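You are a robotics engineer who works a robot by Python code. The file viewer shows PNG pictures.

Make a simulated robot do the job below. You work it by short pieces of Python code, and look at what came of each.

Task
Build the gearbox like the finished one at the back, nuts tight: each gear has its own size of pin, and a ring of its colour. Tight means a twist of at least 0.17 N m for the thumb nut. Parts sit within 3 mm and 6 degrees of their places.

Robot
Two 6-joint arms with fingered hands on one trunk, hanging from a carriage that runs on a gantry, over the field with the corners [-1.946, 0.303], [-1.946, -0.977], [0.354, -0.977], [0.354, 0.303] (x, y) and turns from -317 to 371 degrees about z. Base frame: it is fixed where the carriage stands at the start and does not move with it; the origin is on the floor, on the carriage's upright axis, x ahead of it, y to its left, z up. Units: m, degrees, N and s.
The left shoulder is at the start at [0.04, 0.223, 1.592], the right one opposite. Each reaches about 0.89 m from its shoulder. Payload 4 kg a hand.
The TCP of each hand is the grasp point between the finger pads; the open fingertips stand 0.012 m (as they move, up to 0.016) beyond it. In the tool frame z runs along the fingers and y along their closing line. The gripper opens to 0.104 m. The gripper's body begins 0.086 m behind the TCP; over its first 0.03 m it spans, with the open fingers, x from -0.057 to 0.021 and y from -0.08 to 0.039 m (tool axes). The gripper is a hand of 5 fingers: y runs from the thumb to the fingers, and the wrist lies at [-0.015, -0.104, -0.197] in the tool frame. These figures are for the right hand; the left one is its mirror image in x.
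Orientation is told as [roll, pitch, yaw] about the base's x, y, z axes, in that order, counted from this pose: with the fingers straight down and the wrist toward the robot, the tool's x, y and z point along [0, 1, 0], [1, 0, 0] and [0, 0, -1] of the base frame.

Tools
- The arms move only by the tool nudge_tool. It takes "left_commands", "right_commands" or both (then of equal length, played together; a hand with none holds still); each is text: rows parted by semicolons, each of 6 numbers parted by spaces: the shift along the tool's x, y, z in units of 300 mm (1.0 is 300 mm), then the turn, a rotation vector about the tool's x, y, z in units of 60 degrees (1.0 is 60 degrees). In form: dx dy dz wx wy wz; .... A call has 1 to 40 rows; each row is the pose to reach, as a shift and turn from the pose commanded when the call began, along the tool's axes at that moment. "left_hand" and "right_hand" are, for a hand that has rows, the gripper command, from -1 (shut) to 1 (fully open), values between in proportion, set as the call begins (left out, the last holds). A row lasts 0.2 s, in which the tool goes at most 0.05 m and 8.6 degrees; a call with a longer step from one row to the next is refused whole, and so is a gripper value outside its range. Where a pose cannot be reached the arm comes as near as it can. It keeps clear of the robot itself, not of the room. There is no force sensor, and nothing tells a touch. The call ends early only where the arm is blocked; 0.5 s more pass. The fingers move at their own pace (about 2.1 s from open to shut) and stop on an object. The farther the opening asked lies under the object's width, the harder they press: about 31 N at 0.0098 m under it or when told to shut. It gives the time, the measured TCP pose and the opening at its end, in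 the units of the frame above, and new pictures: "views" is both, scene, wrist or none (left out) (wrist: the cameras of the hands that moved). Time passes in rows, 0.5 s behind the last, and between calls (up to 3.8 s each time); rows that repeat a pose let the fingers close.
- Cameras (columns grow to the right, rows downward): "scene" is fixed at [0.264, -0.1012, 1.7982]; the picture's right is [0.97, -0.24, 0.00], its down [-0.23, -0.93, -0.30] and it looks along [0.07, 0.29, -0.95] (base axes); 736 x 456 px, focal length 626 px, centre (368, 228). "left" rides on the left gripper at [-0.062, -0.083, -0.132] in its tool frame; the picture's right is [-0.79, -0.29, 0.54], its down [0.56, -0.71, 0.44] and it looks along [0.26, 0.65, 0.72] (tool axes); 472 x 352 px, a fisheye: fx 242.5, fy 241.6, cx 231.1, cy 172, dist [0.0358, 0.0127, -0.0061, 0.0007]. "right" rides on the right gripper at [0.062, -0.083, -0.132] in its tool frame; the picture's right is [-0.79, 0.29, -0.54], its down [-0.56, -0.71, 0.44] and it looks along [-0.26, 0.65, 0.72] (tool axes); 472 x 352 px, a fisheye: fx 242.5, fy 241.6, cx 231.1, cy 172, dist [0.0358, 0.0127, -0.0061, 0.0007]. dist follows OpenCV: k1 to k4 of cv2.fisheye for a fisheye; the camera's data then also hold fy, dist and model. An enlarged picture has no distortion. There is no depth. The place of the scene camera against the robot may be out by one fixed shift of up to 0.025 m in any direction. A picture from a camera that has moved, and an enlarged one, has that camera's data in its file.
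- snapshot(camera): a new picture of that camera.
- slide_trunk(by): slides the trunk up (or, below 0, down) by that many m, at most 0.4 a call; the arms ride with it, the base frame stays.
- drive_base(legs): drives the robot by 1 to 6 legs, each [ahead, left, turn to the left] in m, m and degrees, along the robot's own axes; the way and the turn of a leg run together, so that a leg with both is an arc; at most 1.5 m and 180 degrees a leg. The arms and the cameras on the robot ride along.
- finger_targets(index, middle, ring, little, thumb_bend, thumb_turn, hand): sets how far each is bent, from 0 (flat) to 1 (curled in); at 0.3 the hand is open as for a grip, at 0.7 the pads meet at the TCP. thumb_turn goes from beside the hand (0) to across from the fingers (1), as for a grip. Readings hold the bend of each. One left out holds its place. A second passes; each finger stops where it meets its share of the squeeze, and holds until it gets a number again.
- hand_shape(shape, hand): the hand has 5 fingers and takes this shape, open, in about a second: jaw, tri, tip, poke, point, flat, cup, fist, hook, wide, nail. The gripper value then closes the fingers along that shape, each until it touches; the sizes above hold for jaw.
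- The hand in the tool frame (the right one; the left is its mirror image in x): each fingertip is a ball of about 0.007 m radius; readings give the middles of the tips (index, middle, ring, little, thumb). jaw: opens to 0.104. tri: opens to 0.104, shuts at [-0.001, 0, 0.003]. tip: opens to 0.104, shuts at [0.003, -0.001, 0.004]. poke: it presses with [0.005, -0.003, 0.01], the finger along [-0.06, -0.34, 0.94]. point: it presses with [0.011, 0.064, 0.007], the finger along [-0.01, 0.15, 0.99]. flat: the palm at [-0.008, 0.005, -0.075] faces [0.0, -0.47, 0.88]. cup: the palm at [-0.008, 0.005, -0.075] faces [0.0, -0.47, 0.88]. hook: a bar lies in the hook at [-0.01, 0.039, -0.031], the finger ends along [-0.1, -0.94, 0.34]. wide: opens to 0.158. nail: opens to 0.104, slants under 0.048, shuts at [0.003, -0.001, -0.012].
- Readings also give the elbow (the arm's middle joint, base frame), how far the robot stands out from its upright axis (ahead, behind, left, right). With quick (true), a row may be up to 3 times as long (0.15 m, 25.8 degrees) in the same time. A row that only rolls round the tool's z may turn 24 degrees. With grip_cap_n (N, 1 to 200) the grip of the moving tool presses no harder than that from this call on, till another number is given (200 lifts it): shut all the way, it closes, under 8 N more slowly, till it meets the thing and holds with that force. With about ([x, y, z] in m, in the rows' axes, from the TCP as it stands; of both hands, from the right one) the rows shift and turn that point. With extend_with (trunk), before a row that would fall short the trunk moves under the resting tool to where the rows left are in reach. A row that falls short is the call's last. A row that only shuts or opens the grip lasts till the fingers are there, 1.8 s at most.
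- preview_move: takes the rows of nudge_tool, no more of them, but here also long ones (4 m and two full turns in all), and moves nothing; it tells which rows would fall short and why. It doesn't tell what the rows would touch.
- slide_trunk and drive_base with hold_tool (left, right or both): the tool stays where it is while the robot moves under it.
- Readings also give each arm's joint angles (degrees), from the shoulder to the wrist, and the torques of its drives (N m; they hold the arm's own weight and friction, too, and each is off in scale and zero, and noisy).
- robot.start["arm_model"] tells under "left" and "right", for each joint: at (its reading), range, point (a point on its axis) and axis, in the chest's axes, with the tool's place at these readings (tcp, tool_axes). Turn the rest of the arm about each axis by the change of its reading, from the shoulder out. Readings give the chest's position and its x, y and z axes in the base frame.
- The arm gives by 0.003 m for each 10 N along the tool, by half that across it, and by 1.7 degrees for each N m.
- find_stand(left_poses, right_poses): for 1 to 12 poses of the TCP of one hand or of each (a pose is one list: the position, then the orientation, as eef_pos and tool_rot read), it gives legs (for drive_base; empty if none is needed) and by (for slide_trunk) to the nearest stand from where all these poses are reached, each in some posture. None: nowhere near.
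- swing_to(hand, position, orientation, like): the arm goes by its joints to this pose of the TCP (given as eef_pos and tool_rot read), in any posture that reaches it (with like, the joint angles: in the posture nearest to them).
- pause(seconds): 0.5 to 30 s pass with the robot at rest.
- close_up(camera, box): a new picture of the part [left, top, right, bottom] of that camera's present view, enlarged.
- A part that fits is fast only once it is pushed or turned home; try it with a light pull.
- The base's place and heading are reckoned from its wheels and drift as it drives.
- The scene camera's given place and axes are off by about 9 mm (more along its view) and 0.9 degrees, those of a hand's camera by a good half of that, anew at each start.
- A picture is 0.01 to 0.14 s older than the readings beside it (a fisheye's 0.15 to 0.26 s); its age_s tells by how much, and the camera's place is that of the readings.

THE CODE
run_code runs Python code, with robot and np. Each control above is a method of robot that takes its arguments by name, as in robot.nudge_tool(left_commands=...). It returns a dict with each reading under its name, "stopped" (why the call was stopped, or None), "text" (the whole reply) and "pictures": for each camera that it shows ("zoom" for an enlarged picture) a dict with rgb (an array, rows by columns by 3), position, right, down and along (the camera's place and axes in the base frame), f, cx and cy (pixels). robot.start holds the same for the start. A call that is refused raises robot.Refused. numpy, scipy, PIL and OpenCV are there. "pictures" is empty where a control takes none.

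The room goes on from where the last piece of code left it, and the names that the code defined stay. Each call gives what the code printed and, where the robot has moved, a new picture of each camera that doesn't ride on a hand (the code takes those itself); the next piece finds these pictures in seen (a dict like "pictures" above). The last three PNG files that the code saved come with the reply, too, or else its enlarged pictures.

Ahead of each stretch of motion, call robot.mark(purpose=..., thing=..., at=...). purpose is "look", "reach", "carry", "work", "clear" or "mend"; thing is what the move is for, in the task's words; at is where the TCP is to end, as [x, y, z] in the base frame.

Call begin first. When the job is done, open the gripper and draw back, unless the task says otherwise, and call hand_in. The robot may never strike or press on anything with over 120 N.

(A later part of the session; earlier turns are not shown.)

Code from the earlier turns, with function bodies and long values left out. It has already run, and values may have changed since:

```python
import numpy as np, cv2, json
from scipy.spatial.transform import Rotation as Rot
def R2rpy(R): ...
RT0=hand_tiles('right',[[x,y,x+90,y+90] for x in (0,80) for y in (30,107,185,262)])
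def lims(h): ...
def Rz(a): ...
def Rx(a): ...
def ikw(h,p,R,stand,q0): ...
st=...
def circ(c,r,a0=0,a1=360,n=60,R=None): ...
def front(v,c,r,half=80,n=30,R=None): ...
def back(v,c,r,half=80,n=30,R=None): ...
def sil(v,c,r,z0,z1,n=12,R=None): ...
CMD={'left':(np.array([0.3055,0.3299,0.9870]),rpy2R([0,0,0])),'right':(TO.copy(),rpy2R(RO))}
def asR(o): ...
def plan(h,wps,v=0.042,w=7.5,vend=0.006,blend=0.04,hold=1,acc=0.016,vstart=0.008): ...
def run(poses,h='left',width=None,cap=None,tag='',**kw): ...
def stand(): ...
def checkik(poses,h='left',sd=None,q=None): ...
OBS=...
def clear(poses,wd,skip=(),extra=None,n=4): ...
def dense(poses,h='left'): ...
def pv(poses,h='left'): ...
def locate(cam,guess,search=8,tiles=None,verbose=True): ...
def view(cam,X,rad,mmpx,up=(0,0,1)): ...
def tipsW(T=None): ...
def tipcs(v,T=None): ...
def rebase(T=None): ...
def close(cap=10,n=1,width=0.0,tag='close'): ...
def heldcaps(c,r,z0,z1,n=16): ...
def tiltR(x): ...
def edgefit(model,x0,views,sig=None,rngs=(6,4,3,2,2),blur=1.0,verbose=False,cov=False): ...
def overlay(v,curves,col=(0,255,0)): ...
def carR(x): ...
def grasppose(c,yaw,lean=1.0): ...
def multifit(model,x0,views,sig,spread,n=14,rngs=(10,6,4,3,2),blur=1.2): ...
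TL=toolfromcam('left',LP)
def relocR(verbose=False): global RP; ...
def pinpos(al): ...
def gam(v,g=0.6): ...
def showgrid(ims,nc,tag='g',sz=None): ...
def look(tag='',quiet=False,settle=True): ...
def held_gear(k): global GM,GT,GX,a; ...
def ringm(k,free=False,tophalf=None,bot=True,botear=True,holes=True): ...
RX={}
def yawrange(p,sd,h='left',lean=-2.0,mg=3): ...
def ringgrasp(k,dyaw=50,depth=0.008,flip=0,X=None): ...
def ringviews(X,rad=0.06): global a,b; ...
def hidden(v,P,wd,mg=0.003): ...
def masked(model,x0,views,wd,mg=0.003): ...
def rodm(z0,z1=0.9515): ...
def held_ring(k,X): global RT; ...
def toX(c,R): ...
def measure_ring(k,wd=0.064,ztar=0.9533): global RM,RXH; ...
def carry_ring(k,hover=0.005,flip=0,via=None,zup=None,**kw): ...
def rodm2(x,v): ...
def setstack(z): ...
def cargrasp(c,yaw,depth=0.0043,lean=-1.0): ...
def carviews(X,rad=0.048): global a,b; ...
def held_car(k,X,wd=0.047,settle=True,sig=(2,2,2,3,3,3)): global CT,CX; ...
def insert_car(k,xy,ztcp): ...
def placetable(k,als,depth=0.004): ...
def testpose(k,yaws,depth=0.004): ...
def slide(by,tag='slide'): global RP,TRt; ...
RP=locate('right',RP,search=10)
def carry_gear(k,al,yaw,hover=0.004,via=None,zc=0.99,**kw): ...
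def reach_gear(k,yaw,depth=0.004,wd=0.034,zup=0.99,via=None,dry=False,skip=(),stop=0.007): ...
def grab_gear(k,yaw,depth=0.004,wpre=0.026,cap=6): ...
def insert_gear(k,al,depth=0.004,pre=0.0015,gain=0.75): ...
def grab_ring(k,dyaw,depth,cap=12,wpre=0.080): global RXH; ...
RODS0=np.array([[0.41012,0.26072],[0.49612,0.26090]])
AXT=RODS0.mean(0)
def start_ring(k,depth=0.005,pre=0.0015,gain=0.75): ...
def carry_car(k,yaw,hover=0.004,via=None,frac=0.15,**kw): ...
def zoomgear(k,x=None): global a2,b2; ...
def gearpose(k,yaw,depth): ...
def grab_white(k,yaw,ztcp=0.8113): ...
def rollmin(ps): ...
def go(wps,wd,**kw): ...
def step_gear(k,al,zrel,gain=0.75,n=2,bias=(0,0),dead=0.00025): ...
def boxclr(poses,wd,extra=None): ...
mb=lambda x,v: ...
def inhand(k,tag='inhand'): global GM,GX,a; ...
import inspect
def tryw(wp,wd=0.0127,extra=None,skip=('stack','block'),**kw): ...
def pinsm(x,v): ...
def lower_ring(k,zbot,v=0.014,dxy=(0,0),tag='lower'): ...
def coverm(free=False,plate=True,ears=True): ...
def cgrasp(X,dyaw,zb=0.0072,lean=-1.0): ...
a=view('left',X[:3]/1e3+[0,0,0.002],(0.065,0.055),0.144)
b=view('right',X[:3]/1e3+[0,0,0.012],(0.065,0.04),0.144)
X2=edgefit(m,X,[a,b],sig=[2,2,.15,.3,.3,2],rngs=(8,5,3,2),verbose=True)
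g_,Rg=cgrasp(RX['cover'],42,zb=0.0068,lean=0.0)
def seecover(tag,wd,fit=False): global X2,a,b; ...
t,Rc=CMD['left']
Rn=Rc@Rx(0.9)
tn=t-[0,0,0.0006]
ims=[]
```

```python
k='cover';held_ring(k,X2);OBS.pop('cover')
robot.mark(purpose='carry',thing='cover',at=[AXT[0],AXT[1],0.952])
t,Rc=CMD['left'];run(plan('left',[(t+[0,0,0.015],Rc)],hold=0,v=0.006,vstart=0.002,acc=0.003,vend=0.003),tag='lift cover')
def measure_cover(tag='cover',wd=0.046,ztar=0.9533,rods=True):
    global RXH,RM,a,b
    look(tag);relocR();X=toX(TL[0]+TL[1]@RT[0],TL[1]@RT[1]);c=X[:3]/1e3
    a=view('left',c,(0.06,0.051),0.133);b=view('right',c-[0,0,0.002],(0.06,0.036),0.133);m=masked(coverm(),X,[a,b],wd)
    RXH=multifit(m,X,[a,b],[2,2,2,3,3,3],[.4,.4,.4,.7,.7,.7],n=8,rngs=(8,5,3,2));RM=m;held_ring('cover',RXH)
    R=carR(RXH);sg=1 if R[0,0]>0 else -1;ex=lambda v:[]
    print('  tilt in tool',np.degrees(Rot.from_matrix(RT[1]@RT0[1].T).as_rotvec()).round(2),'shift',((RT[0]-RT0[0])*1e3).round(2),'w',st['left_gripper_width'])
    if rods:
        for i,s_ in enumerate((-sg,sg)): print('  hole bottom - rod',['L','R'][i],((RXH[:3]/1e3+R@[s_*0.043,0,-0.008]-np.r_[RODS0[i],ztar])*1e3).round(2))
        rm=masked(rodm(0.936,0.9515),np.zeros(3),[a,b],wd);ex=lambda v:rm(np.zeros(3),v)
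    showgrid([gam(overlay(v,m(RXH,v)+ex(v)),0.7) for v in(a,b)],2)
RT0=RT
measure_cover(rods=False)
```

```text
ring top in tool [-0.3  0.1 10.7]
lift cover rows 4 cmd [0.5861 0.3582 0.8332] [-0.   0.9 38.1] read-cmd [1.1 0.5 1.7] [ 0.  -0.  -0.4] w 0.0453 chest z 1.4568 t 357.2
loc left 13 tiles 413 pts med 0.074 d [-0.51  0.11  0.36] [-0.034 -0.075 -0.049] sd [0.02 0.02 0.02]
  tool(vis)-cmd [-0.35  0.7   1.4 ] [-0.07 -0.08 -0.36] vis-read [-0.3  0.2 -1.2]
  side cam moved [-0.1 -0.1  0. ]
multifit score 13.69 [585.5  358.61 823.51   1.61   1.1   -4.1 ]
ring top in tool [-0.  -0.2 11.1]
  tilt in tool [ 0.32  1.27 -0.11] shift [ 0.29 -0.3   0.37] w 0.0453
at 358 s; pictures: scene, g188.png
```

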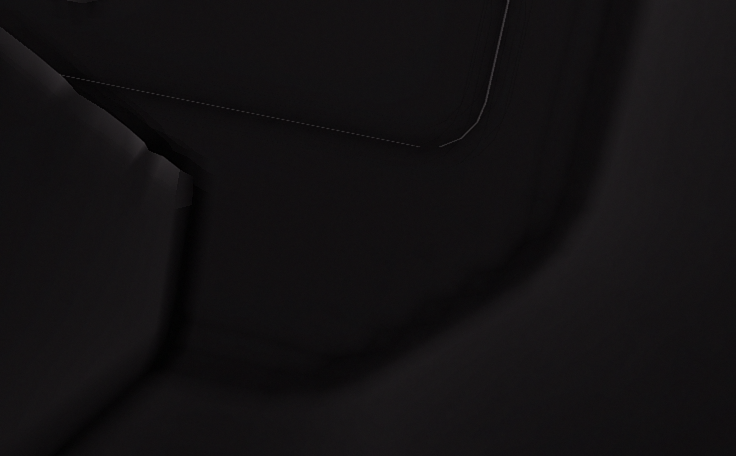

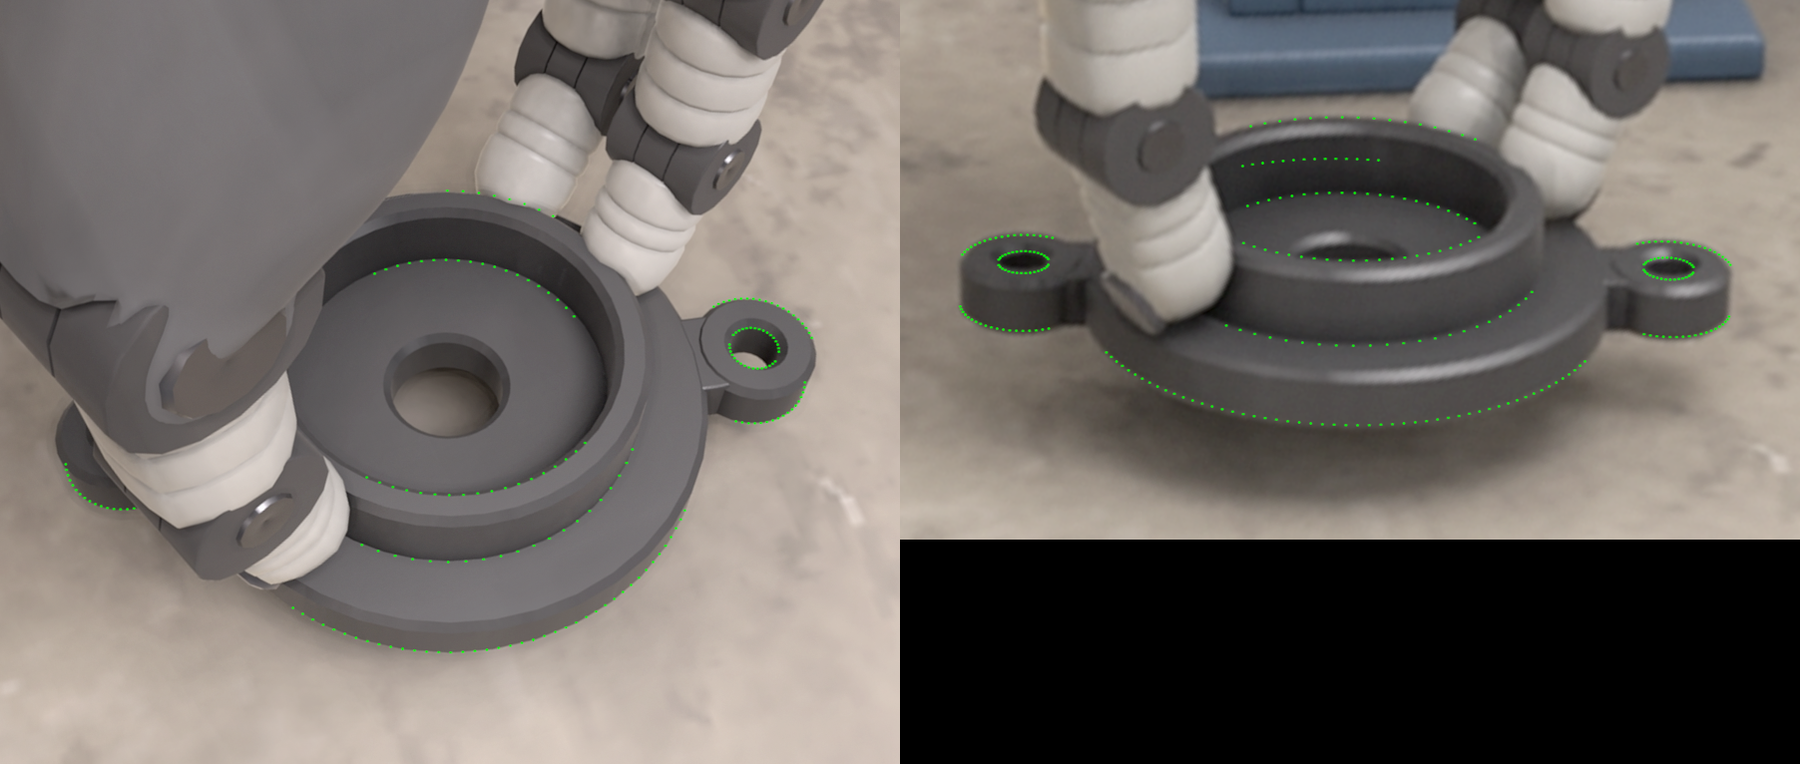

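```python
BIAS=np.array([0.82,0.0])  # the fit reads this much tilt on the cover lying flat
def debias():
    global RXH
    RXH=RXH.copy();RXH[3:5]-=BIAS;held_ring('cover',RXH)
debias();RT0=RT
h=0.008;Rr=Rz(0.13);R=Rr@RT[1].T;t=np.r_[AXT,0.9533+0.005+h]-R@RT[0];p0,R0=CMD['left'];zc=t[2]+0.008
P,r=heldcaps([0,0,0],0.035,-h,0,24);E=[heldcaps([s_*0.043,0,0],0.0085,-h,0,8) for s_ in(1,-1)];P=np.vstack([P]+[e[0] for e in E]);ex=(RT[0]+P@RT[1].T,np.full(len(P),0.002))
print(t,R2rpy(R))
go([(np.r_[p0[:2]+(t[:2]-p0[:2])*0.12,zc],R0),(np.r_[t[:2],zc],R),(t,R)],0.046,extra=ex,tag='carry cover',v=0.024,acc=0.006,vstart=0.004,vend=0.003,blend=[0.055,0.008],hold=0)
measure_cover();debias()
```

```text
ring top in tool [-0.  -0.2 11.1]
[0.4531 0.2612 0.9774] [-1.4091  0.4979 41.9521]
ik: err 0.0001 margin 30.7 maxstep 7.0 min|j6| 38 end [ -8.   8. 110. -16. -74.  45.]
clear: rodL 5.7(held), rodR 5.7(held), stack 25.2(held), earL 25.2(held)
carry cover rows 17 cmd [0.4531 0.2612 0.9774] [-1.4  0.5 42. ] read-cmd [-1.1  1.8  1.4] [-0.06  0.08 -0.35] w 0.045 chest z 1.4568 t 361.5
loc left 12 tiles 810 pts med 0.096 d [-0.81  0.99  0.65] [-0.021 -0.011 -0.007] sd [0.02 0.02 0.02]
  tool(vis)-cmd [-1.55  2.03  1.96] [-0.12  0.09 -0.26] vis-read [-0.3  0.   0.3]
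  side cam moved [-0.1  0.1 -0.1]
multifit score 13.78 [451.79 262.64 968.09   1.77   0.02   0.57]
ring top in tool [-0.3 -0.1 11.3]
  tilt in tool [-1.33  1.36 -0.67] shift [-0.29  0.07  0.18] w 0.045
  hole bottom - rod L [-1.33  1.75  6.79]
  hole bottom - rod R [-1.34  2.42  6.78]
ring top in tool [-0.3 -0.1 11.3]
at 362 s; pictures: scene, g189.png
```

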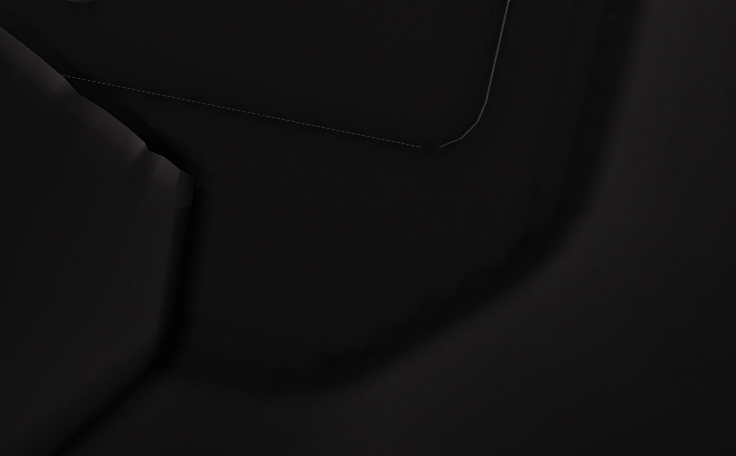

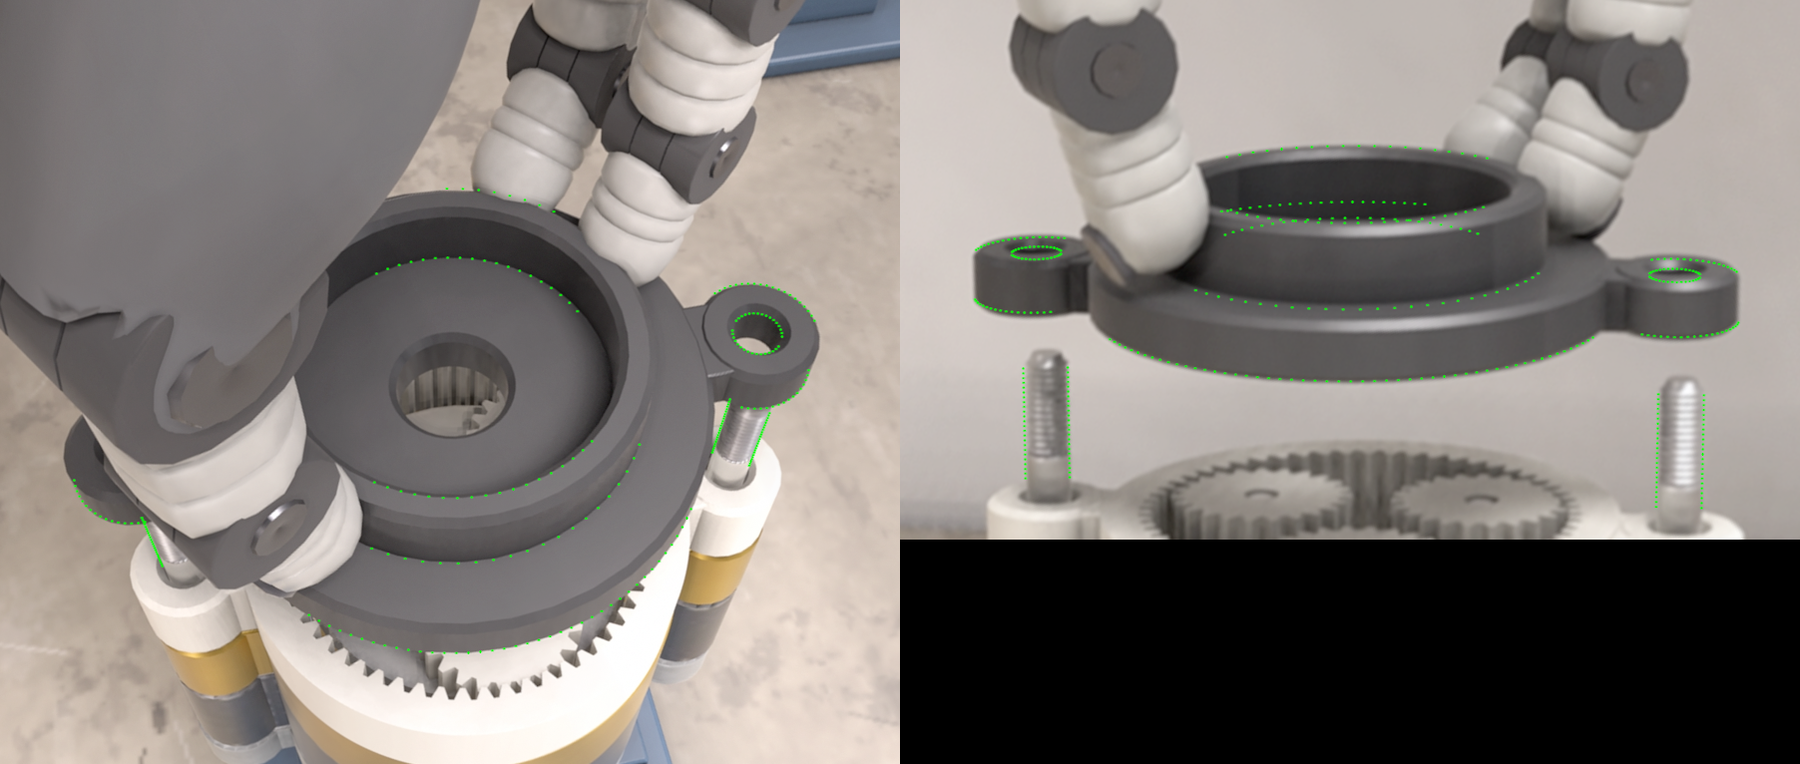

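```python
RXH[3]=0;start_ring('cover',depth=0.004);measure_cover();debias()
```

```text
start cover rows 4 cmd [0.4526 0.2618 0.9686] [-1.5  0.6 41.3] read-cmd [ 2.2 -0.3  1.5] [ 0.14  0.08 -0.16] w 0.045 chest z 1.4568 t 363.2
loc left 12 tiles 802 pts med 0.099 d [-0.06 -0.17 -0.52] [-0.024 -0.05   0.025] sd [0.02 0.02 0.02]
  tool(vis)-cmd [ 0.96 -0.34  0.31] [ 0.04  0.05 -0.06] vis-read [-1.1  0.1 -1.2]
  side cam moved [ 0.  -0.1  0. ]
multifit score 13.08 [453.65 261.08 957.51   0.94  -0.53  -0.73]
ring top in tool [-0.1 -0.1 11.4]
  tilt in tool [-1.16  0.35  0.13] shift [-0.05  0.1   0.28] w 0.0444
  hole bottom - rod L [ 0.61  1.03 -4.18]
  hole bottom - rod R [ 0.6  -0.24 -3.4 ]
ring top in tool [-0.1 -0.1 11.4]
at 364 s; pictures: scene, g190.png
```

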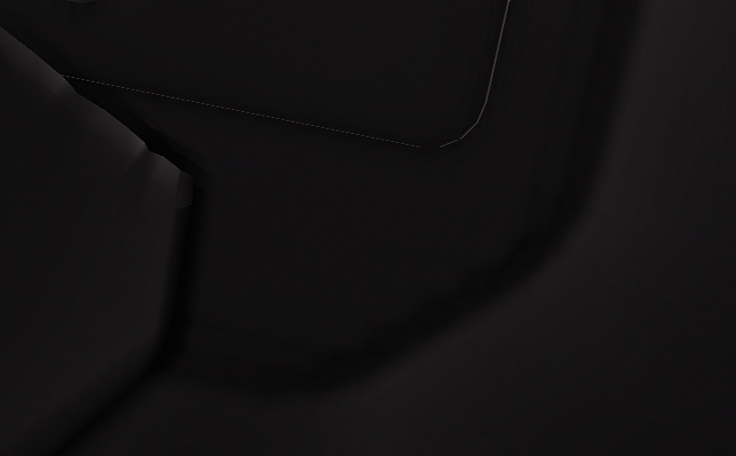

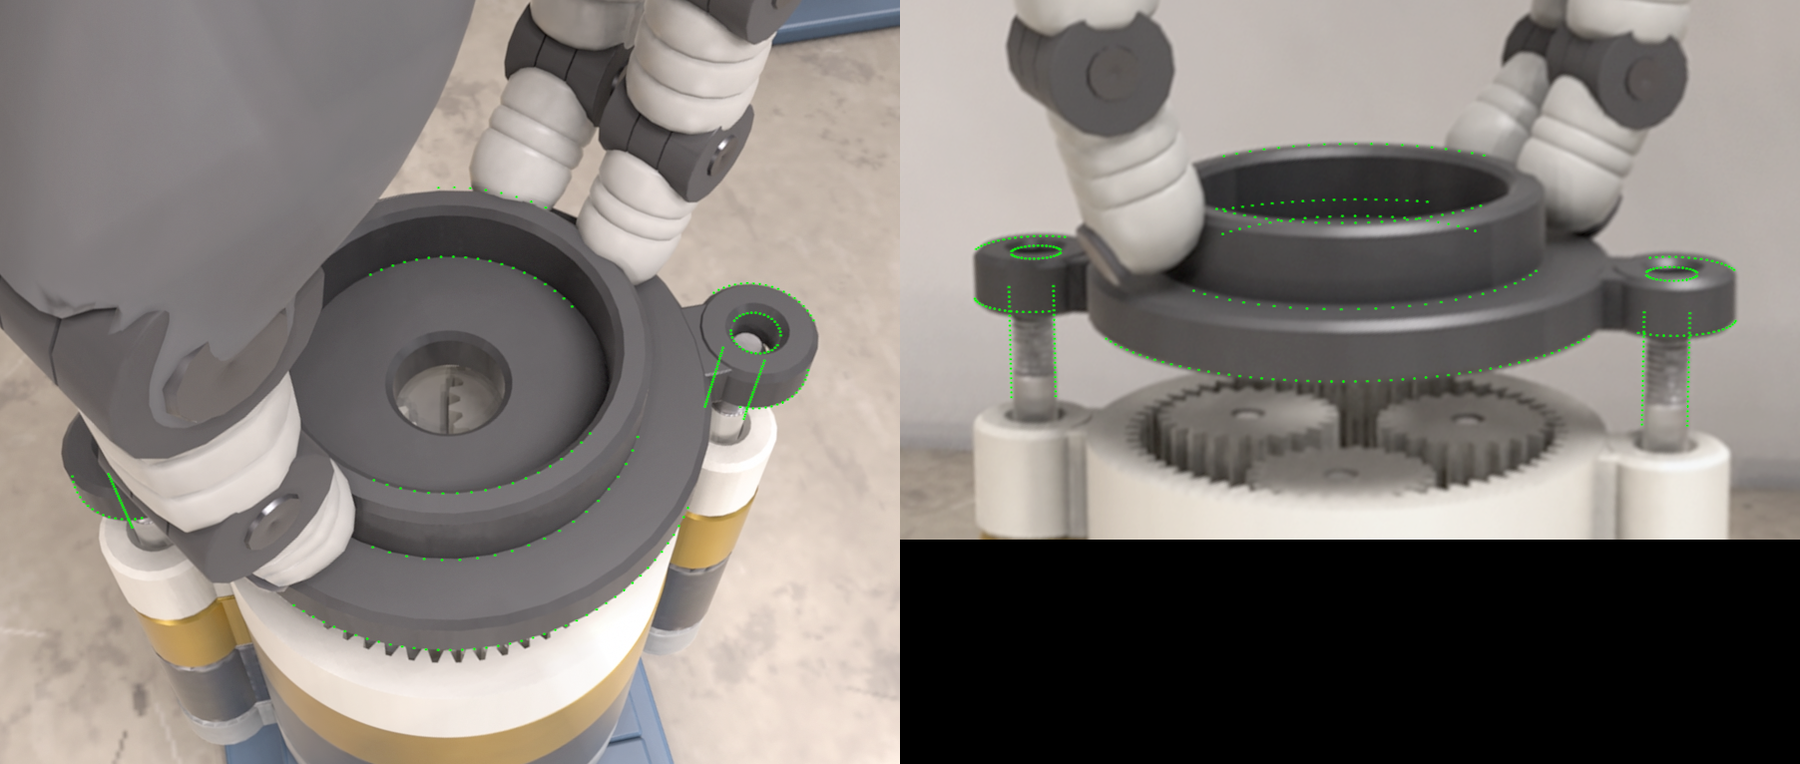

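```python
RXH[3]=0;lower_ring('cover',0.9326,v=0.007,dxy=(0.0003,0.0003));measure_cover(ztar=0.9331);debias()
```

```text
lower cover rows 4 cmd [0.4534 0.2615 0.952 ] [-1.   1.  42.1] read-cmd [ 0.9 -1.2  1.5] [0.14 0.07 0.13] w 0.0445 chest z 1.4568 t 364.8
loc left 12 tiles 783 pts med 0.102 d [-0.42 -0.25  0.04] [-0.017 -0.054  0.057] sd [0.02 0.02 0.02]
  tool(vis)-cmd [ 0.08 -0.81  0.6 ] [ 0.11 -0.06  0.19] vis-read [-0.7  0.4 -0.8]
  side cam moved [0.  0.1 0. ]
multifit score 12.89 [453.41 260.71 940.99   1.34   0.18   0.04]
ring top in tool [ 0.3  0.1 11.6]
  tilt in tool [-1.18  0.72  0.4 ] shift [0.31 0.3  0.48] w 0.0445
  hole bottom - rod L [0.27 0.15 0.02]
  hole bottom - rod R [ 0.27  0.04 -0.24]
ring top in tool [ 0.3  0.1 11.6]
at 365 s; pictures: scene, g191.png
```

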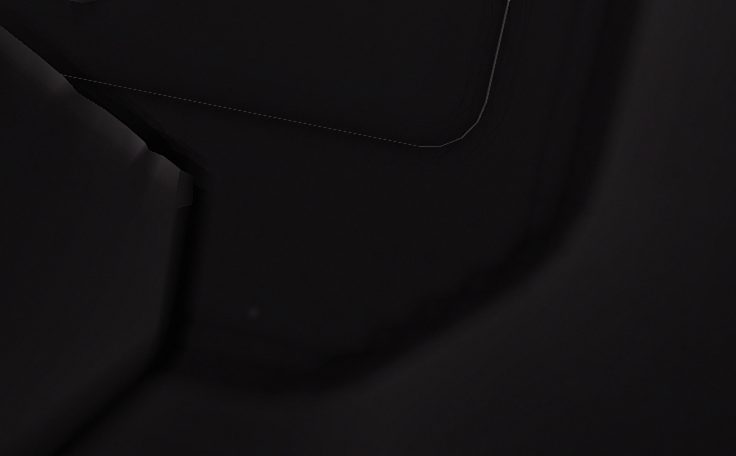

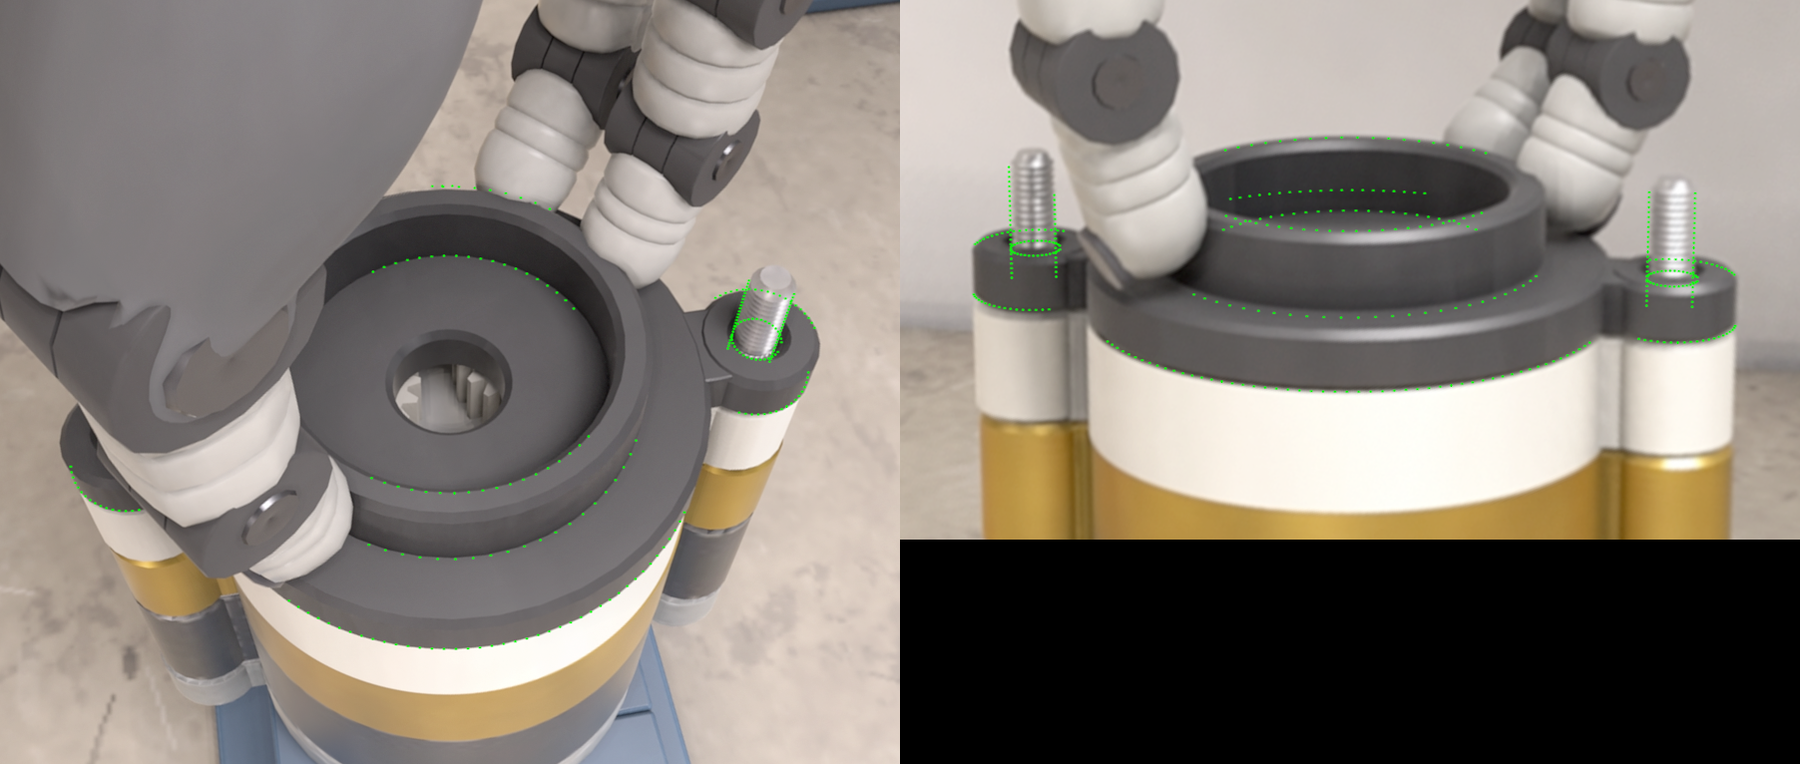

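```python
print(st['text'][-2600:])
pts={'n1':(0.7641,0.2106,0.818),'n2':(0.681,0.118,0.818),'rodL':(*RODS0[0],0.962),'rodR':(*RODS0[1],0.962),'mot':(0.041,0.429,0.822)}
for dx,dy,hd,zc in [(0,0,1.4,1.39),(0,0,1.4,1.33),(0,0,1.4,1.28),(0.06,0,1.4,1.39),(0.1,0,1.4,1.42),(0.1,0,1.4,1.39),(0.1,-0.06,1.4,1.39),(0.15,0,1.4,1.4568),(0.15,-0.06,1.4,1.42),(0.2,-0.05,1.4,1.4568),(0.2,-0.1,20,1.4568)]:
    sd=(0.0443+dx,-0.1164+dy,hd,zc);print((dx,dy,hd,zc),{k_:yawrange(np.array(p_),sd,lean=0) for k_,p_ in pts.items()})
```

```text
time: 365.3
left_eef_pos: [0.4542, 0.2603, 0.9534]
left_tool_rot: [-0.9, 1.0, 42.2]
left_gripper_width: 0.0445
left_shape: tri
left_bend: [0.53, 0.52, 1.0, 1.0, 0.53, 1.0]
left_fingertips: [[-0.008, 0.0291, 0.0035], [0.0101, 0.0299, 0.0037], [0.0272, -0.0043, -0.0664], [0.0435, -0.007, -0.0706], [0.0005, -0.0316, 0.0027]]
left_joint angles: [-8.2, 6.9, 0.0, 106.0, -17.5, -70.8, 45.7]
left_joint torques: [6.57, 3.38, -0.03, 7.56, -1.24, 0.49, 0.05]
left_elbow: [0.0592, 0.1479, 1.117]
right_eef_pos: [0.5997, -0.107, 0.9709]
right_tool_rot: [10.1, -18.1, 76.7]
right_gripper_width: 0.0239
right_shape: tri
right_bend: [0.61, 0.61, 0.95, 0.96, 0.6, 1.0]
right_fingertips: [[0.0069, 0.0191, 0.0033], [-0.0096, 0.0197, 0.0045], [-0.0262, -0.0077, -0.0549], [-0.0417, -0.0088, -0.0628], [-0.0002, -0.0203, 0.0024]]
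right_joint angles: [32.6, -9.8, 0.0, 59.7, 46.8, -83.3, -70.6]
right_joint torques: [18.88, -2.47, 0.62, 7.74, 0.39, 0.07, 0.13]
right_elbow: [0.2961, -0.2748, 1.187]
trunk travel left (down, up): [-0.631, 0.169]
robot x, y, heading: [0.0468, -0.1159, 1.4]
stands out: [0.628, 0.094, 0.432, 0.287]
chest position: [0.0443, -0.1164, 1.4568]
chest axes: [[0.9997, 0.0235, 0.0], [-0.0235, 0.9997, 0.0], [0.0, 0.0, 1.0]]
(0, 0, 1.4, 1.39) {'n1': '', 'n2': '-40..30', 'rodL': '-110..100', 'rodR': '-90..100', 'mot': '-150..-100,120..140'}
(0, 0, 1.4, 1.33) {'n1': '', 'n2': '-60..20', 'rodL': '0..80', 'rodR': '-90..90', 'mot': ''}
(0, 0, 1.4, 1.28) {'n1': '-10..40', 'n2': '-70..10', 'rodL': '-110..-70,30..60', 'rodR': '-90..70', 'mot': ''}
(0.06, 0, 1.4, 1.39) {'n1': '-10..30', 'n2': '-70..10', 'rodL': '-80..-60,-10..100', 'rodR': '-100..100', 'mot': ''}
(0.1, 0, 1.4, 1.42) {'n1': '-20..50', 'n2': '-80..10', 'rodL': '-60..-60,-10..110', 'rodR': '-110..100', 'mot': '-150..-50'}
(0.1, 0, 1.4, 1.39) {'n1': '-40..60', 'n2': '-100..10', 'rodL': '-130..-90,10..100', 'rodR': '-110..100', 'mot': ''}
(0.1, -0.06, 1.4, 1.39) {'n1': '-20..60', 'n2': '-90..80,100..110', 'rodL': '-130..-100,40..90', 'rodR': '-60..-40,0..100', 'mot': '-110..-80'}
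(0.15, 0, 1.4, 1.4568) {'n1': '-30..60', 'n2': '-90..10', 'rodL': '-20..120', 'rodR': '-120..110', 'mot': '-150..0'}
(0.15, -0.06, 1.4, 1.42) {'n1': '-40..80', 'n2': '-100..70,120..130', 'rodL': '-140..-110,40..100', 'rodR': '-120..-50,10..100', 'mot': '-150..-100,-20..0'}
(0.2, -0.05, 1.4, 1.4568) {'n1': '-50..90', 'n2': '-120..50,130..150', 'rodL': '-150..-110,40..120', 'rodR': '-30..110', 'mot': '20..40'}
(0.2, -0.1, 20, 1.4568) {'n1': '', 'n2': '-60..0', 'rodL': '-100..130', 'rodR': '-90..130', 'mot': '20..80'}
at 365 s; pictures: none, as the robot has not moved
```

```python
ZTOP=0.941;setstack(ZTOP);OBS['collar']=(AXT[0]+0.0002,AXT[1],0.026,0.951)
rebase();p0,R0=CMD['left'];n2=np.array([0.681,0.118,0.8184])
wp=[(p0+[0,0,0.04],R0),((0.62,0.155,0.985),[0,0,20]),(np.r_[n2[:2],0.912],[0,0,12])]
ps=plan('left',wp,blend=[0.022,0.05],hold=0);print(len(ps),rollmin(ps));checkik(ps)
o=clear(dense(ps),0.056,skip=('collar','stack'));o2=clear(dense(ps)[12:],0.056);tx=pv(ps);print(tx)
v=view('left',n2-[0,0,0.008],0.03,0.08);v2=view('left',np.array([0.7641,0.2106,0.81]),0.03,0.08);showgrid([gam(overlay(v,[circ(n2,0.012)]),0.8),gam(overlay(v2,[circ(np.array([0.7641,0.2106,0.8184]),0.012)]),0.8)],2)
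```

```text
11 [ 7.2  6.2  2.5 -0.7 -3.4 -5.3 -6.5 -7.  -7.1 -7.2 -7.2]
ik: err 0.0000 margin 15.8 maxstep 9.0 min|j6| 46 end [ 29.  -7.  52. -19. -46.  21.]
clear: earR 8.6(index), rodR 9.5(index), earL 17.7(thumb), rodL 19.8(thumb)
clear: rodR 35.8(middle), collar 42.3(thumb), earR 42.7(middle), stack 45.5(thumb)
every row is in reach
at 365 s; pictures: scene, g192.png
```

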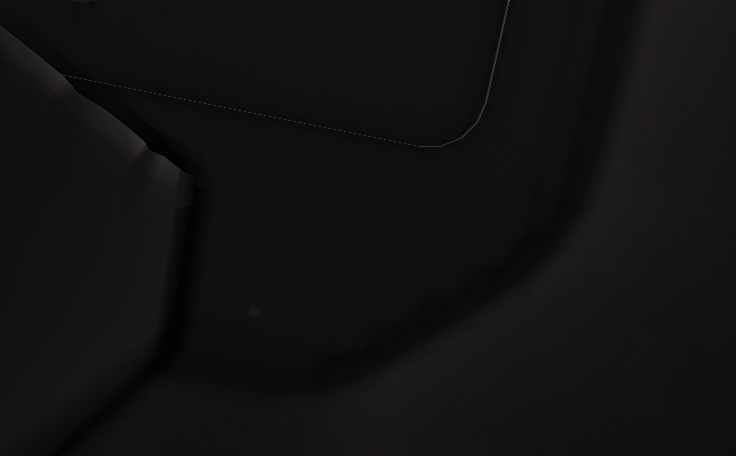

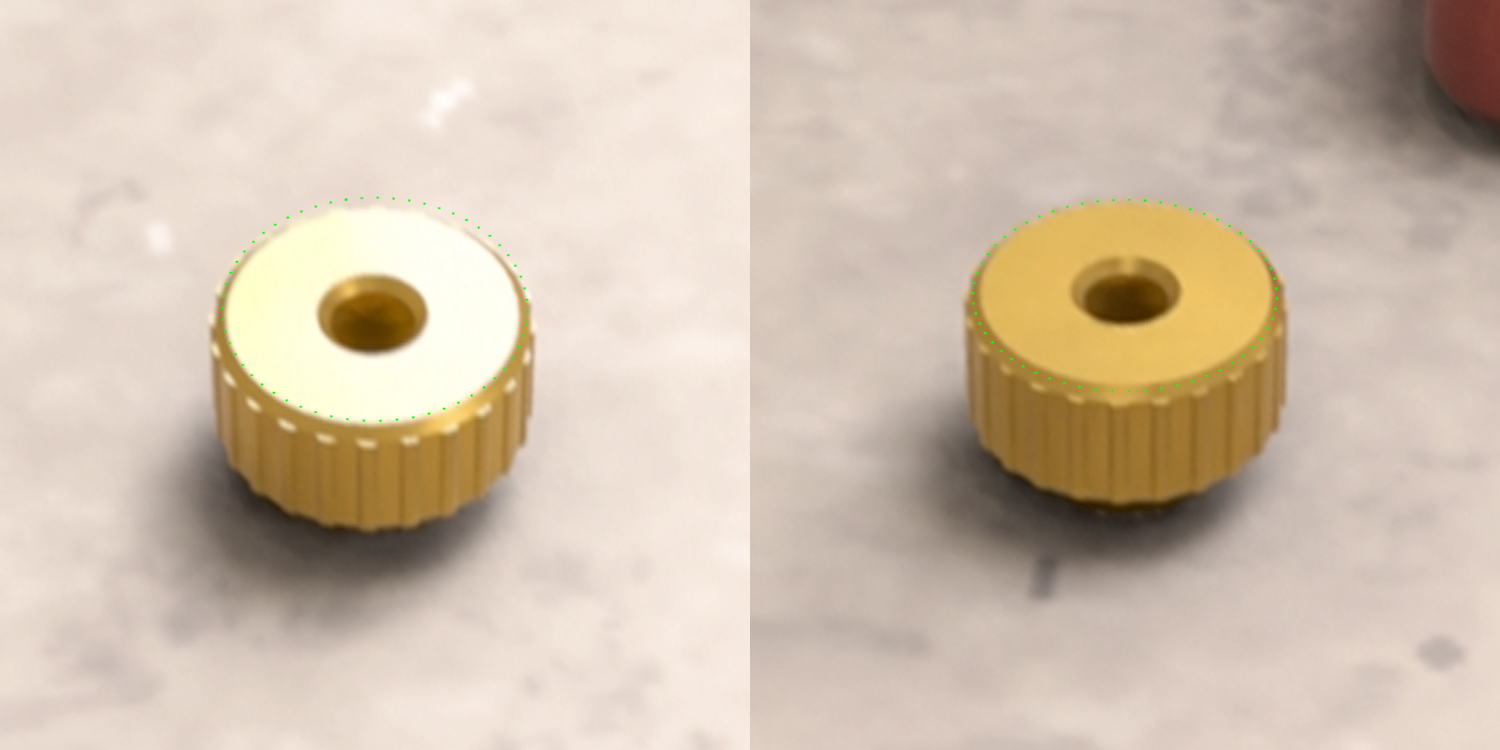

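```python
wp=[(p0+[0,0,0.04],R0),((0.62,0.158,0.985),[0,0,12]),(np.r_[n2[:2],0.910],[0,0,2])]
ps=plan('left',wp,blend=[0.022,0.05],hold=0);print(len(ps),rollmin(ps));checkik(ps);tx=pv(ps);assert 'fall short' not in tx
robot.mark(purpose='clear',thing='cover',at=list(p0+[0,0,0.04]))
run([(p0,R0)]*2,width=0.057,cap=10,tag='release')
robot.mark(purpose='reach',thing='thumb nut',at=[n2[0],n2[1],0.817])
run(ps,tag='reach n2');print(st['stopped'])
slide(-0.066)
look('n2');RP=locate('right',RP,search=10)
def nutm(side=True,hole=True,collar=False,free=False):
    def m(x,v):
        c=x[:3]/1e3;R=tiltR(x[3:5]);z=R[:,2];rt,rk,hk,rc,rh=(x[5:10] if free else NUT)/1e3
        cs=[circ(c,rt,R=R,n=40)] if 'R' in inspect.signature(circ).parameters else [back(v,c,rt,89,20,R),front(v,c,rt,89,20,R)]
        if hole: cs+=[back(v,c,rh,80,10,R),front(v,c,rh,80,10,R)]
        if side: cs+=[front(v,c-z*hk,rk,70,24,R)]
        if collar: cs+=[front(v,c-z*0.018,rc,70,14,R)]
        return cs
    return m
NUT=np.array([11.7,12.7,11.5,7.0,4.3])
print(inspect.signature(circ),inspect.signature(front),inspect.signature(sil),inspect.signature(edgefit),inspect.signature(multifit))
a=view('left',n2-[0,0,0.006],0.024,0.055);m=nutm(free=True)
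xn=edgefit(m,np.r_[n2*1e3,0,0,NUT],[a],sig=[2,2,.05,.01,.01,.5,.5,1,.1,.5],rngs=(14,8,5,3,2),verbose=True)
showgrid([gam(overlay(a,m(xn,a)+tipcs(a)),0.9)],1)
```

```text
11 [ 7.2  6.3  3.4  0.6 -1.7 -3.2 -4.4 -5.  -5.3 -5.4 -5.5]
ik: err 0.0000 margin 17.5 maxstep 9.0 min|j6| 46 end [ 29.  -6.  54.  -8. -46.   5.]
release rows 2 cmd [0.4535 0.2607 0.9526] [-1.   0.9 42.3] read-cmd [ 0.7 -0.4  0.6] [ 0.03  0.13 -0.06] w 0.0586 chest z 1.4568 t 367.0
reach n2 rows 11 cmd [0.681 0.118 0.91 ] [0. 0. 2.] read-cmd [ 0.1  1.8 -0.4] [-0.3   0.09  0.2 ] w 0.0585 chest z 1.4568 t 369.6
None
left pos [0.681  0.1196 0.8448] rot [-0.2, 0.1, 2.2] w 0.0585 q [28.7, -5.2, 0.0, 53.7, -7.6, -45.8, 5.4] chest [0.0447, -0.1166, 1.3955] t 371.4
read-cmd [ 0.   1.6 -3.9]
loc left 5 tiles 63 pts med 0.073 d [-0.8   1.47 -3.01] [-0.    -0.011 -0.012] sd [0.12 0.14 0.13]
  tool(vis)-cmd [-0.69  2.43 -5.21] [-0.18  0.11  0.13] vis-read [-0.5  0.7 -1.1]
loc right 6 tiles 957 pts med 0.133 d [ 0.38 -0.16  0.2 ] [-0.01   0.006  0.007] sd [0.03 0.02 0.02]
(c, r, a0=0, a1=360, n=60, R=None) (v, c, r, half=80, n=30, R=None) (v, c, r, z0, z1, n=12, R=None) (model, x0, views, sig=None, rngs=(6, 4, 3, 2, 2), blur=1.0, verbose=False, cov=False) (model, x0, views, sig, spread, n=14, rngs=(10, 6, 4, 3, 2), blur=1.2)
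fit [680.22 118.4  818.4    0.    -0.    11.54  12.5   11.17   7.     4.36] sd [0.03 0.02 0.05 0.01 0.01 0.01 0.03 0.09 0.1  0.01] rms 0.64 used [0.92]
at 372 s; pictures: scene, g193.png
```

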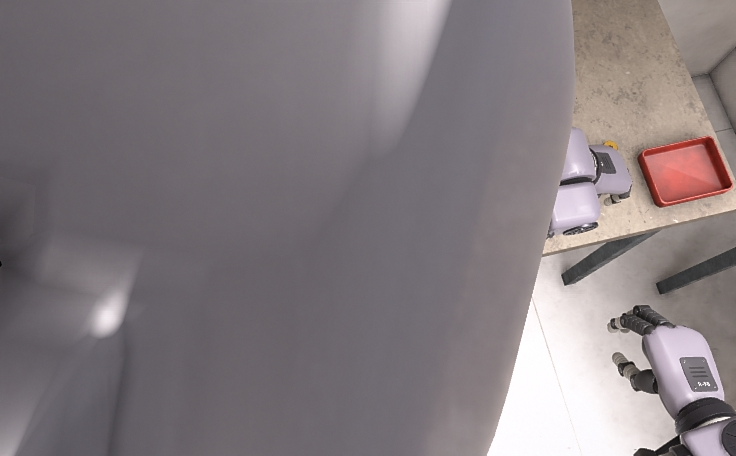

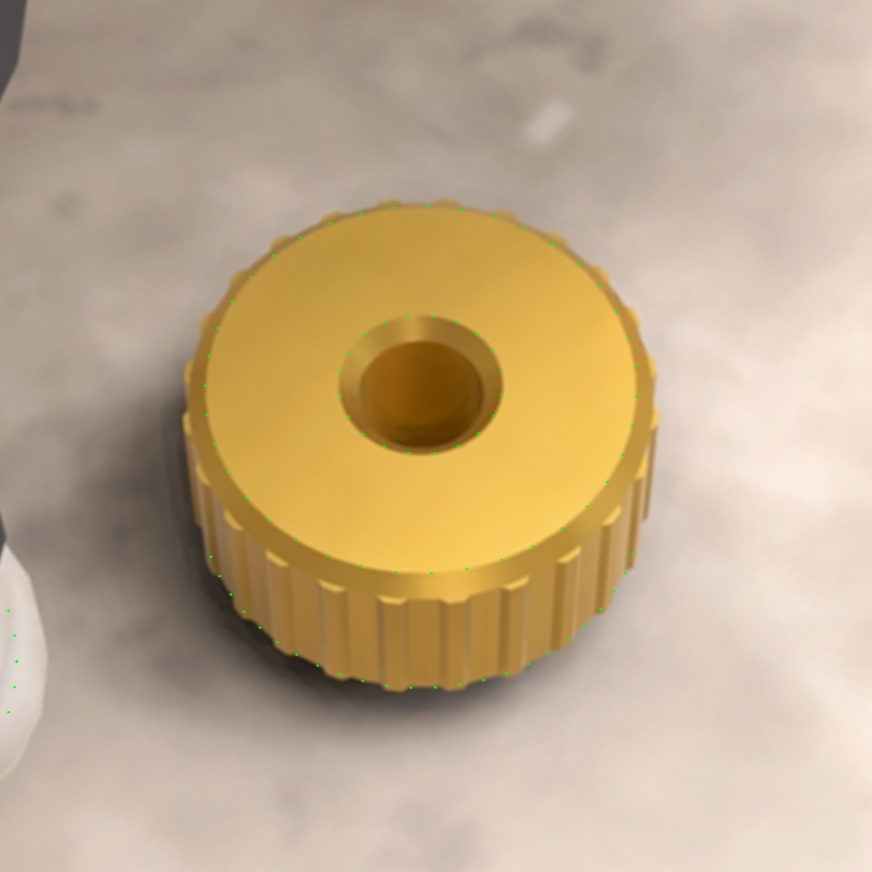

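```python
NUT=np.array([11.55,12.55,11.2,7.0,4.36]);NX={'n2':xn[:5].copy()}
rebase();g_,Rg=grasppose([xn[0]/1e3,xn[1]/1e3,0.8184-0.0058],2.0,0.0);print(g_)
run(plan('left',[(g_,Rg)],hold=0,v=0.012,acc=0.005,vend=0.003),width=0.033,tag='down')
close(7,n=3);OBS.pop('n2')
def held_nut(X0,tag='nut held',sz=0.1):
    global NXH,NT,a
    look(tag);c=X0[:3]/1e3;a=view('left',c-[0,0,0.005],0.026,0.06);m=masked(nutm(),X0,[a],0.018)
    NXH=multifit(m,X0,[a],[2,2,sz,1,1],[.5,.5,.01,.3,.3],n=8,rngs=(10,6,4,3,2))
    NT=(TL[1].T@(NXH[:3]/1e3-TL[0]),TL[1].T@tiltR(NXH[3:5]));print('nut top in tool',(NT[0]*1e3).round(1),'tilt',NXH[3:5].round(1),'w',st['left_gripper_width'],st['left_fingertips'])
    showgrid([gam(overlay(a,m(NXH,a)+tipcs(a)),0.9)],1)
held_nut(NX['n2'])
```

```text
[0.6814 0.1178 0.8164]
down rows 4 cmd [0.6814 0.1178 0.8164] [0. 0. 2.] read-cmd [ 1.5 -0.8  1.8] [-0.1  0.1  0.2] w 0.0318 chest z 1.3954 t 373.1
close rows 3 cmd [0.6814 0.1178 0.8164] [0. 0. 2.] read-cmd [-0.1  0.2  0.3] [-0.21  0.19  0.2 ] w 0.0184 chest z 1.3954 t 374.6
  tips [-0.0071, 0.0134, 0.0041] [0.0103, 0.015, 0.0043] [-0.0001, -0.0197, 0.0022]
loc left 6 tiles 46 pts med 0.059 d [-0.12 -0.02 -0.59] [0.024 0.032 0.013] sd [0.11 0.15 0.15]
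  tool(vis)-cmd [-0.53 -0.06 -0.54] [-0.16  0.14  0.14] vis-read [-0.5 -0.2 -0.8]
multifit score 6.03 [679.96 119.28 818.38   0.76   1.94]
nut top in tool [ 1.5 -0.9 -2.5] tilt [0.8 1.9] w 0.0179 [[-0.0071, 0.0134, 0.0041], [0.0103, 0.015, 0.0043], [0.0267, -0.0059, -0.0645], [0.0424, -0.0096, -0.0679], [-0.0001, -0.0184, 0.0026]]
at 375 s; pictures: scene, g194.png
```

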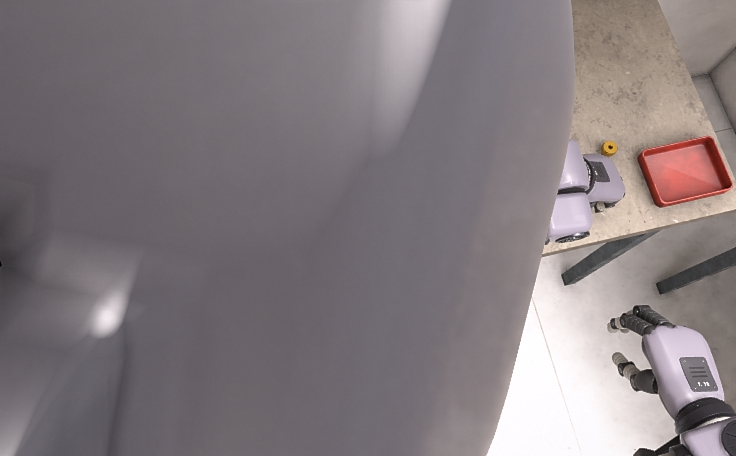

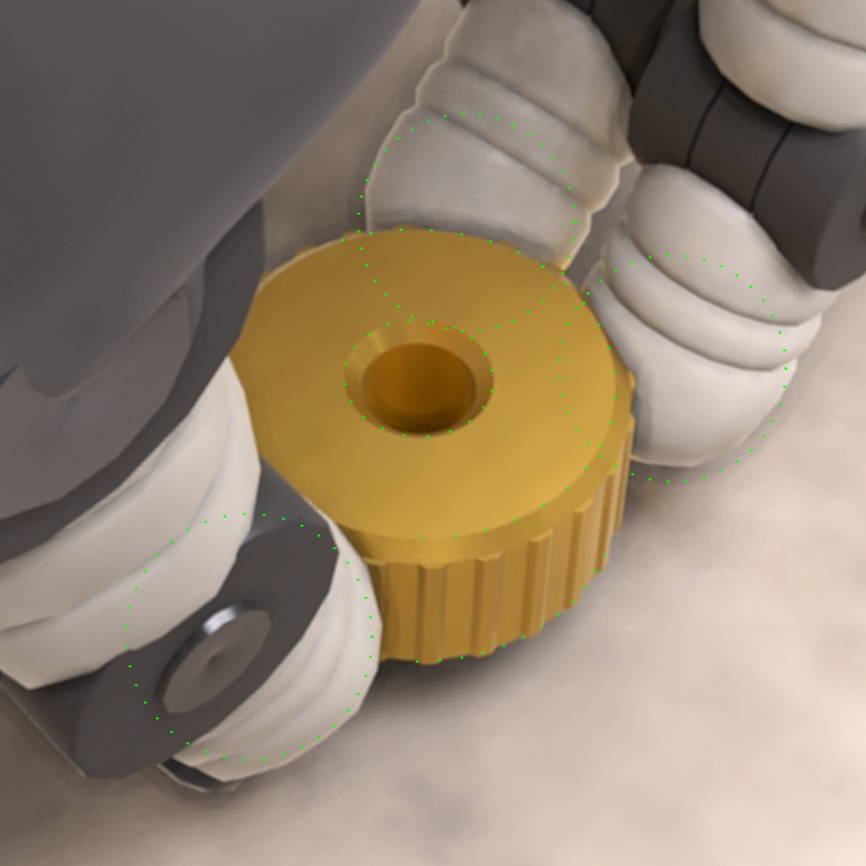

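```python
print(lims('left'))
def yawscan(p,sd=None,ys=range(120,-141,-10),q0=None):
    sd=sd or stand();L=lims('left');res={}
    for seq in ([y for y in ys if y>=0][::-1],[y for y in ys if y<=0]):
        q=np.array([-10,8,110,0,-80,0.])
        for y in seq:
            q2,e=ikw('left',np.array(p),asR(y),sd,q)
            if e<1e-3:q=q2
            res[y]=(e,q2,min((q2-L[:,0]).min(),(L[:,1]-q2).min()))
    for y in ys: print(y,'%.4f'%res[y][0],res[y][1].round(0),'mg %.0f'%res[y][2])
yawscan((*RODS0[0],0.968));print();yawscan((*RODS0[1],0.968))
```

```text
[[ -66.  170.]
 [ -23.  147.]
 [   2.  144.]
 [-164.  164.]
 [-115.  115.]
 [-172.  172.]]
120 0.0353 [   9.   -1.  100.  -39. -115.  101.] mg 0
110 0.0049 [   6.   -1.  103.  -41. -115.   93.] mg 0
100 0.0000 [   3.   -2.  107.  -41. -110.   84.] mg 5
90 0.0000 [   0.   -2.  110.  -40. -105.   76.] mg 10
80 0.0000 [ -3.  -1. 113. -38. -99.  68.] mg 16
70 0.0000 [ -6.   0. 117. -34. -95.  61.] mg 20
60 0.0000 [ -8.   3. 120. -29. -91.  54.] mg 24
50 0.0000 [-11.   6. 123. -22. -87.  47.] mg 21
40 0.0000 [-14.  10. 125. -15. -83.  42.] mg 19
30 0.0000 [-17.  16. 127.  -6. -79.  37.] mg 17
20 0.0000 [-19.  22. 128.   2. -75.  33.] mg 16
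10 0.0000 [-22.  30. 129.  11. -70.  28.] mg 15
0 0.0000 [-24.  37. 129.  20. -64.  23.] mg 15
-10 0.0000 [-26.  44. 128.  29. -57.  17.] mg 16
-20 0.0001 [-26.  51. 127.  39. -52.   8.] mg 17
-30 0.0000 [-26.  56. 125.  50. -50.  -4.] mg 19
-40 0.0000 [-23.  58. 123.  62. -50. -18.] mg 21
-50 0.0001 [-20.  58. 120.  72. -55. -32.] mg 24
-60 0.0001 [-15.  57. 117.  79. -63. -45.] mg 27
-70 0.0001 [-10.  54. 114.  83. -72. -56.] mg 30
-80 0.0000 [ -5.  50. 111.  84. -83. -65.] mg 32
-90 0.0000 [ -0.  46. 108.  84. -93. -74.] mg 22
-100 0.0000 [   4.   42.  105.   82. -103.  -82.] mg 12
-110 0.0000 [   8.   38.  102.   79. -112.  -90.] mg 3
-120 0.0290 [  11.   35.  100.   75. -115.  -98.] mg 0
-130 0.0716 [  14.   31.   99.   71. -115. -107.] mg 0
-140 0.1115 [  17.   28.   97.   65. -115. -116.] mg 0

120 0.0135 [  22.   -1.   81.  -37. -115.  106.] mg 0
110 0.0000 [  19.   -1.   85.  -39. -113.   96.] mg 2
100 0.0000 [  16.   -2.   89.  -40. -108.   87.] mg 7
90 0.0000 [  14.   -2.   93.  -40. -102.   79.] mg 13
80 0.0000 [ 11.  -1.  97. -38. -98.  70.] mg 17
70 0.0000 [  8.  -0. 101. -34. -93.  62.] mg 22
60 0.0000 [  6.   2. 105. -29. -89.  54.] mg 25
50 0.0000 [  3.   4. 108. -23. -86.  46.] mg 27
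40 0.0000 [  1.   7. 111. -16. -83.  38.] mg 30
30 0.0000 [ -0.  11. 113.  -8. -80.  31.] mg 31
20 0.0000 [ -2.  15. 115.   1. -78.  24.] mg 29
10 0.0000 [ -3.  20. 115.  10. -75.  17.] mg 29
0 0.0000 [ -4.  25. 116.  20. -73.  10.] mg 28
-10 0.0000 [ -4.  29. 115.  30. -71.   1.] mg 29
-20 0.0000 [ -3.  33. 114.  40. -70.  -8.] mg 30
-30 0.0001 [ -2.  36. 112.  49. -71. -19.] mg 32
-40 0.0000 [  1.  38. 109.  57. -73. -30.] mg 35
-50 0.0000 [  4.  38. 106.  64. -78. -41.] mg 37
-60 0.0000 [  7.  37. 102.  68. -84. -51.] mg 31
-70 0.0000 [ 11.  36.  98.  71. -91. -61.] mg 24
-80 0.0000 [ 15.  34.  93.  71. -98. -71.] mg 17
-90 0.0000 [  19.   32.   89.   70. -106.  -80.] mg 9
-100 0.0000 [  23.   29.   85.   67. -113.  -89.] mg 2
-110 0.0249 [  26.   26.   81.   63. -115.  -99.] mg 0
-120 0.0570 [  29.   24.   78.   58. -115. -109.] mg 0
-130 0.0852 [  32.   21.   74.   52. -115. -120.] mg 0
-140 0.1087 [  35.   18.   72.   44. -115. -132.] mg 0
at 375 s; pictures: none, as the robot has not moved
```

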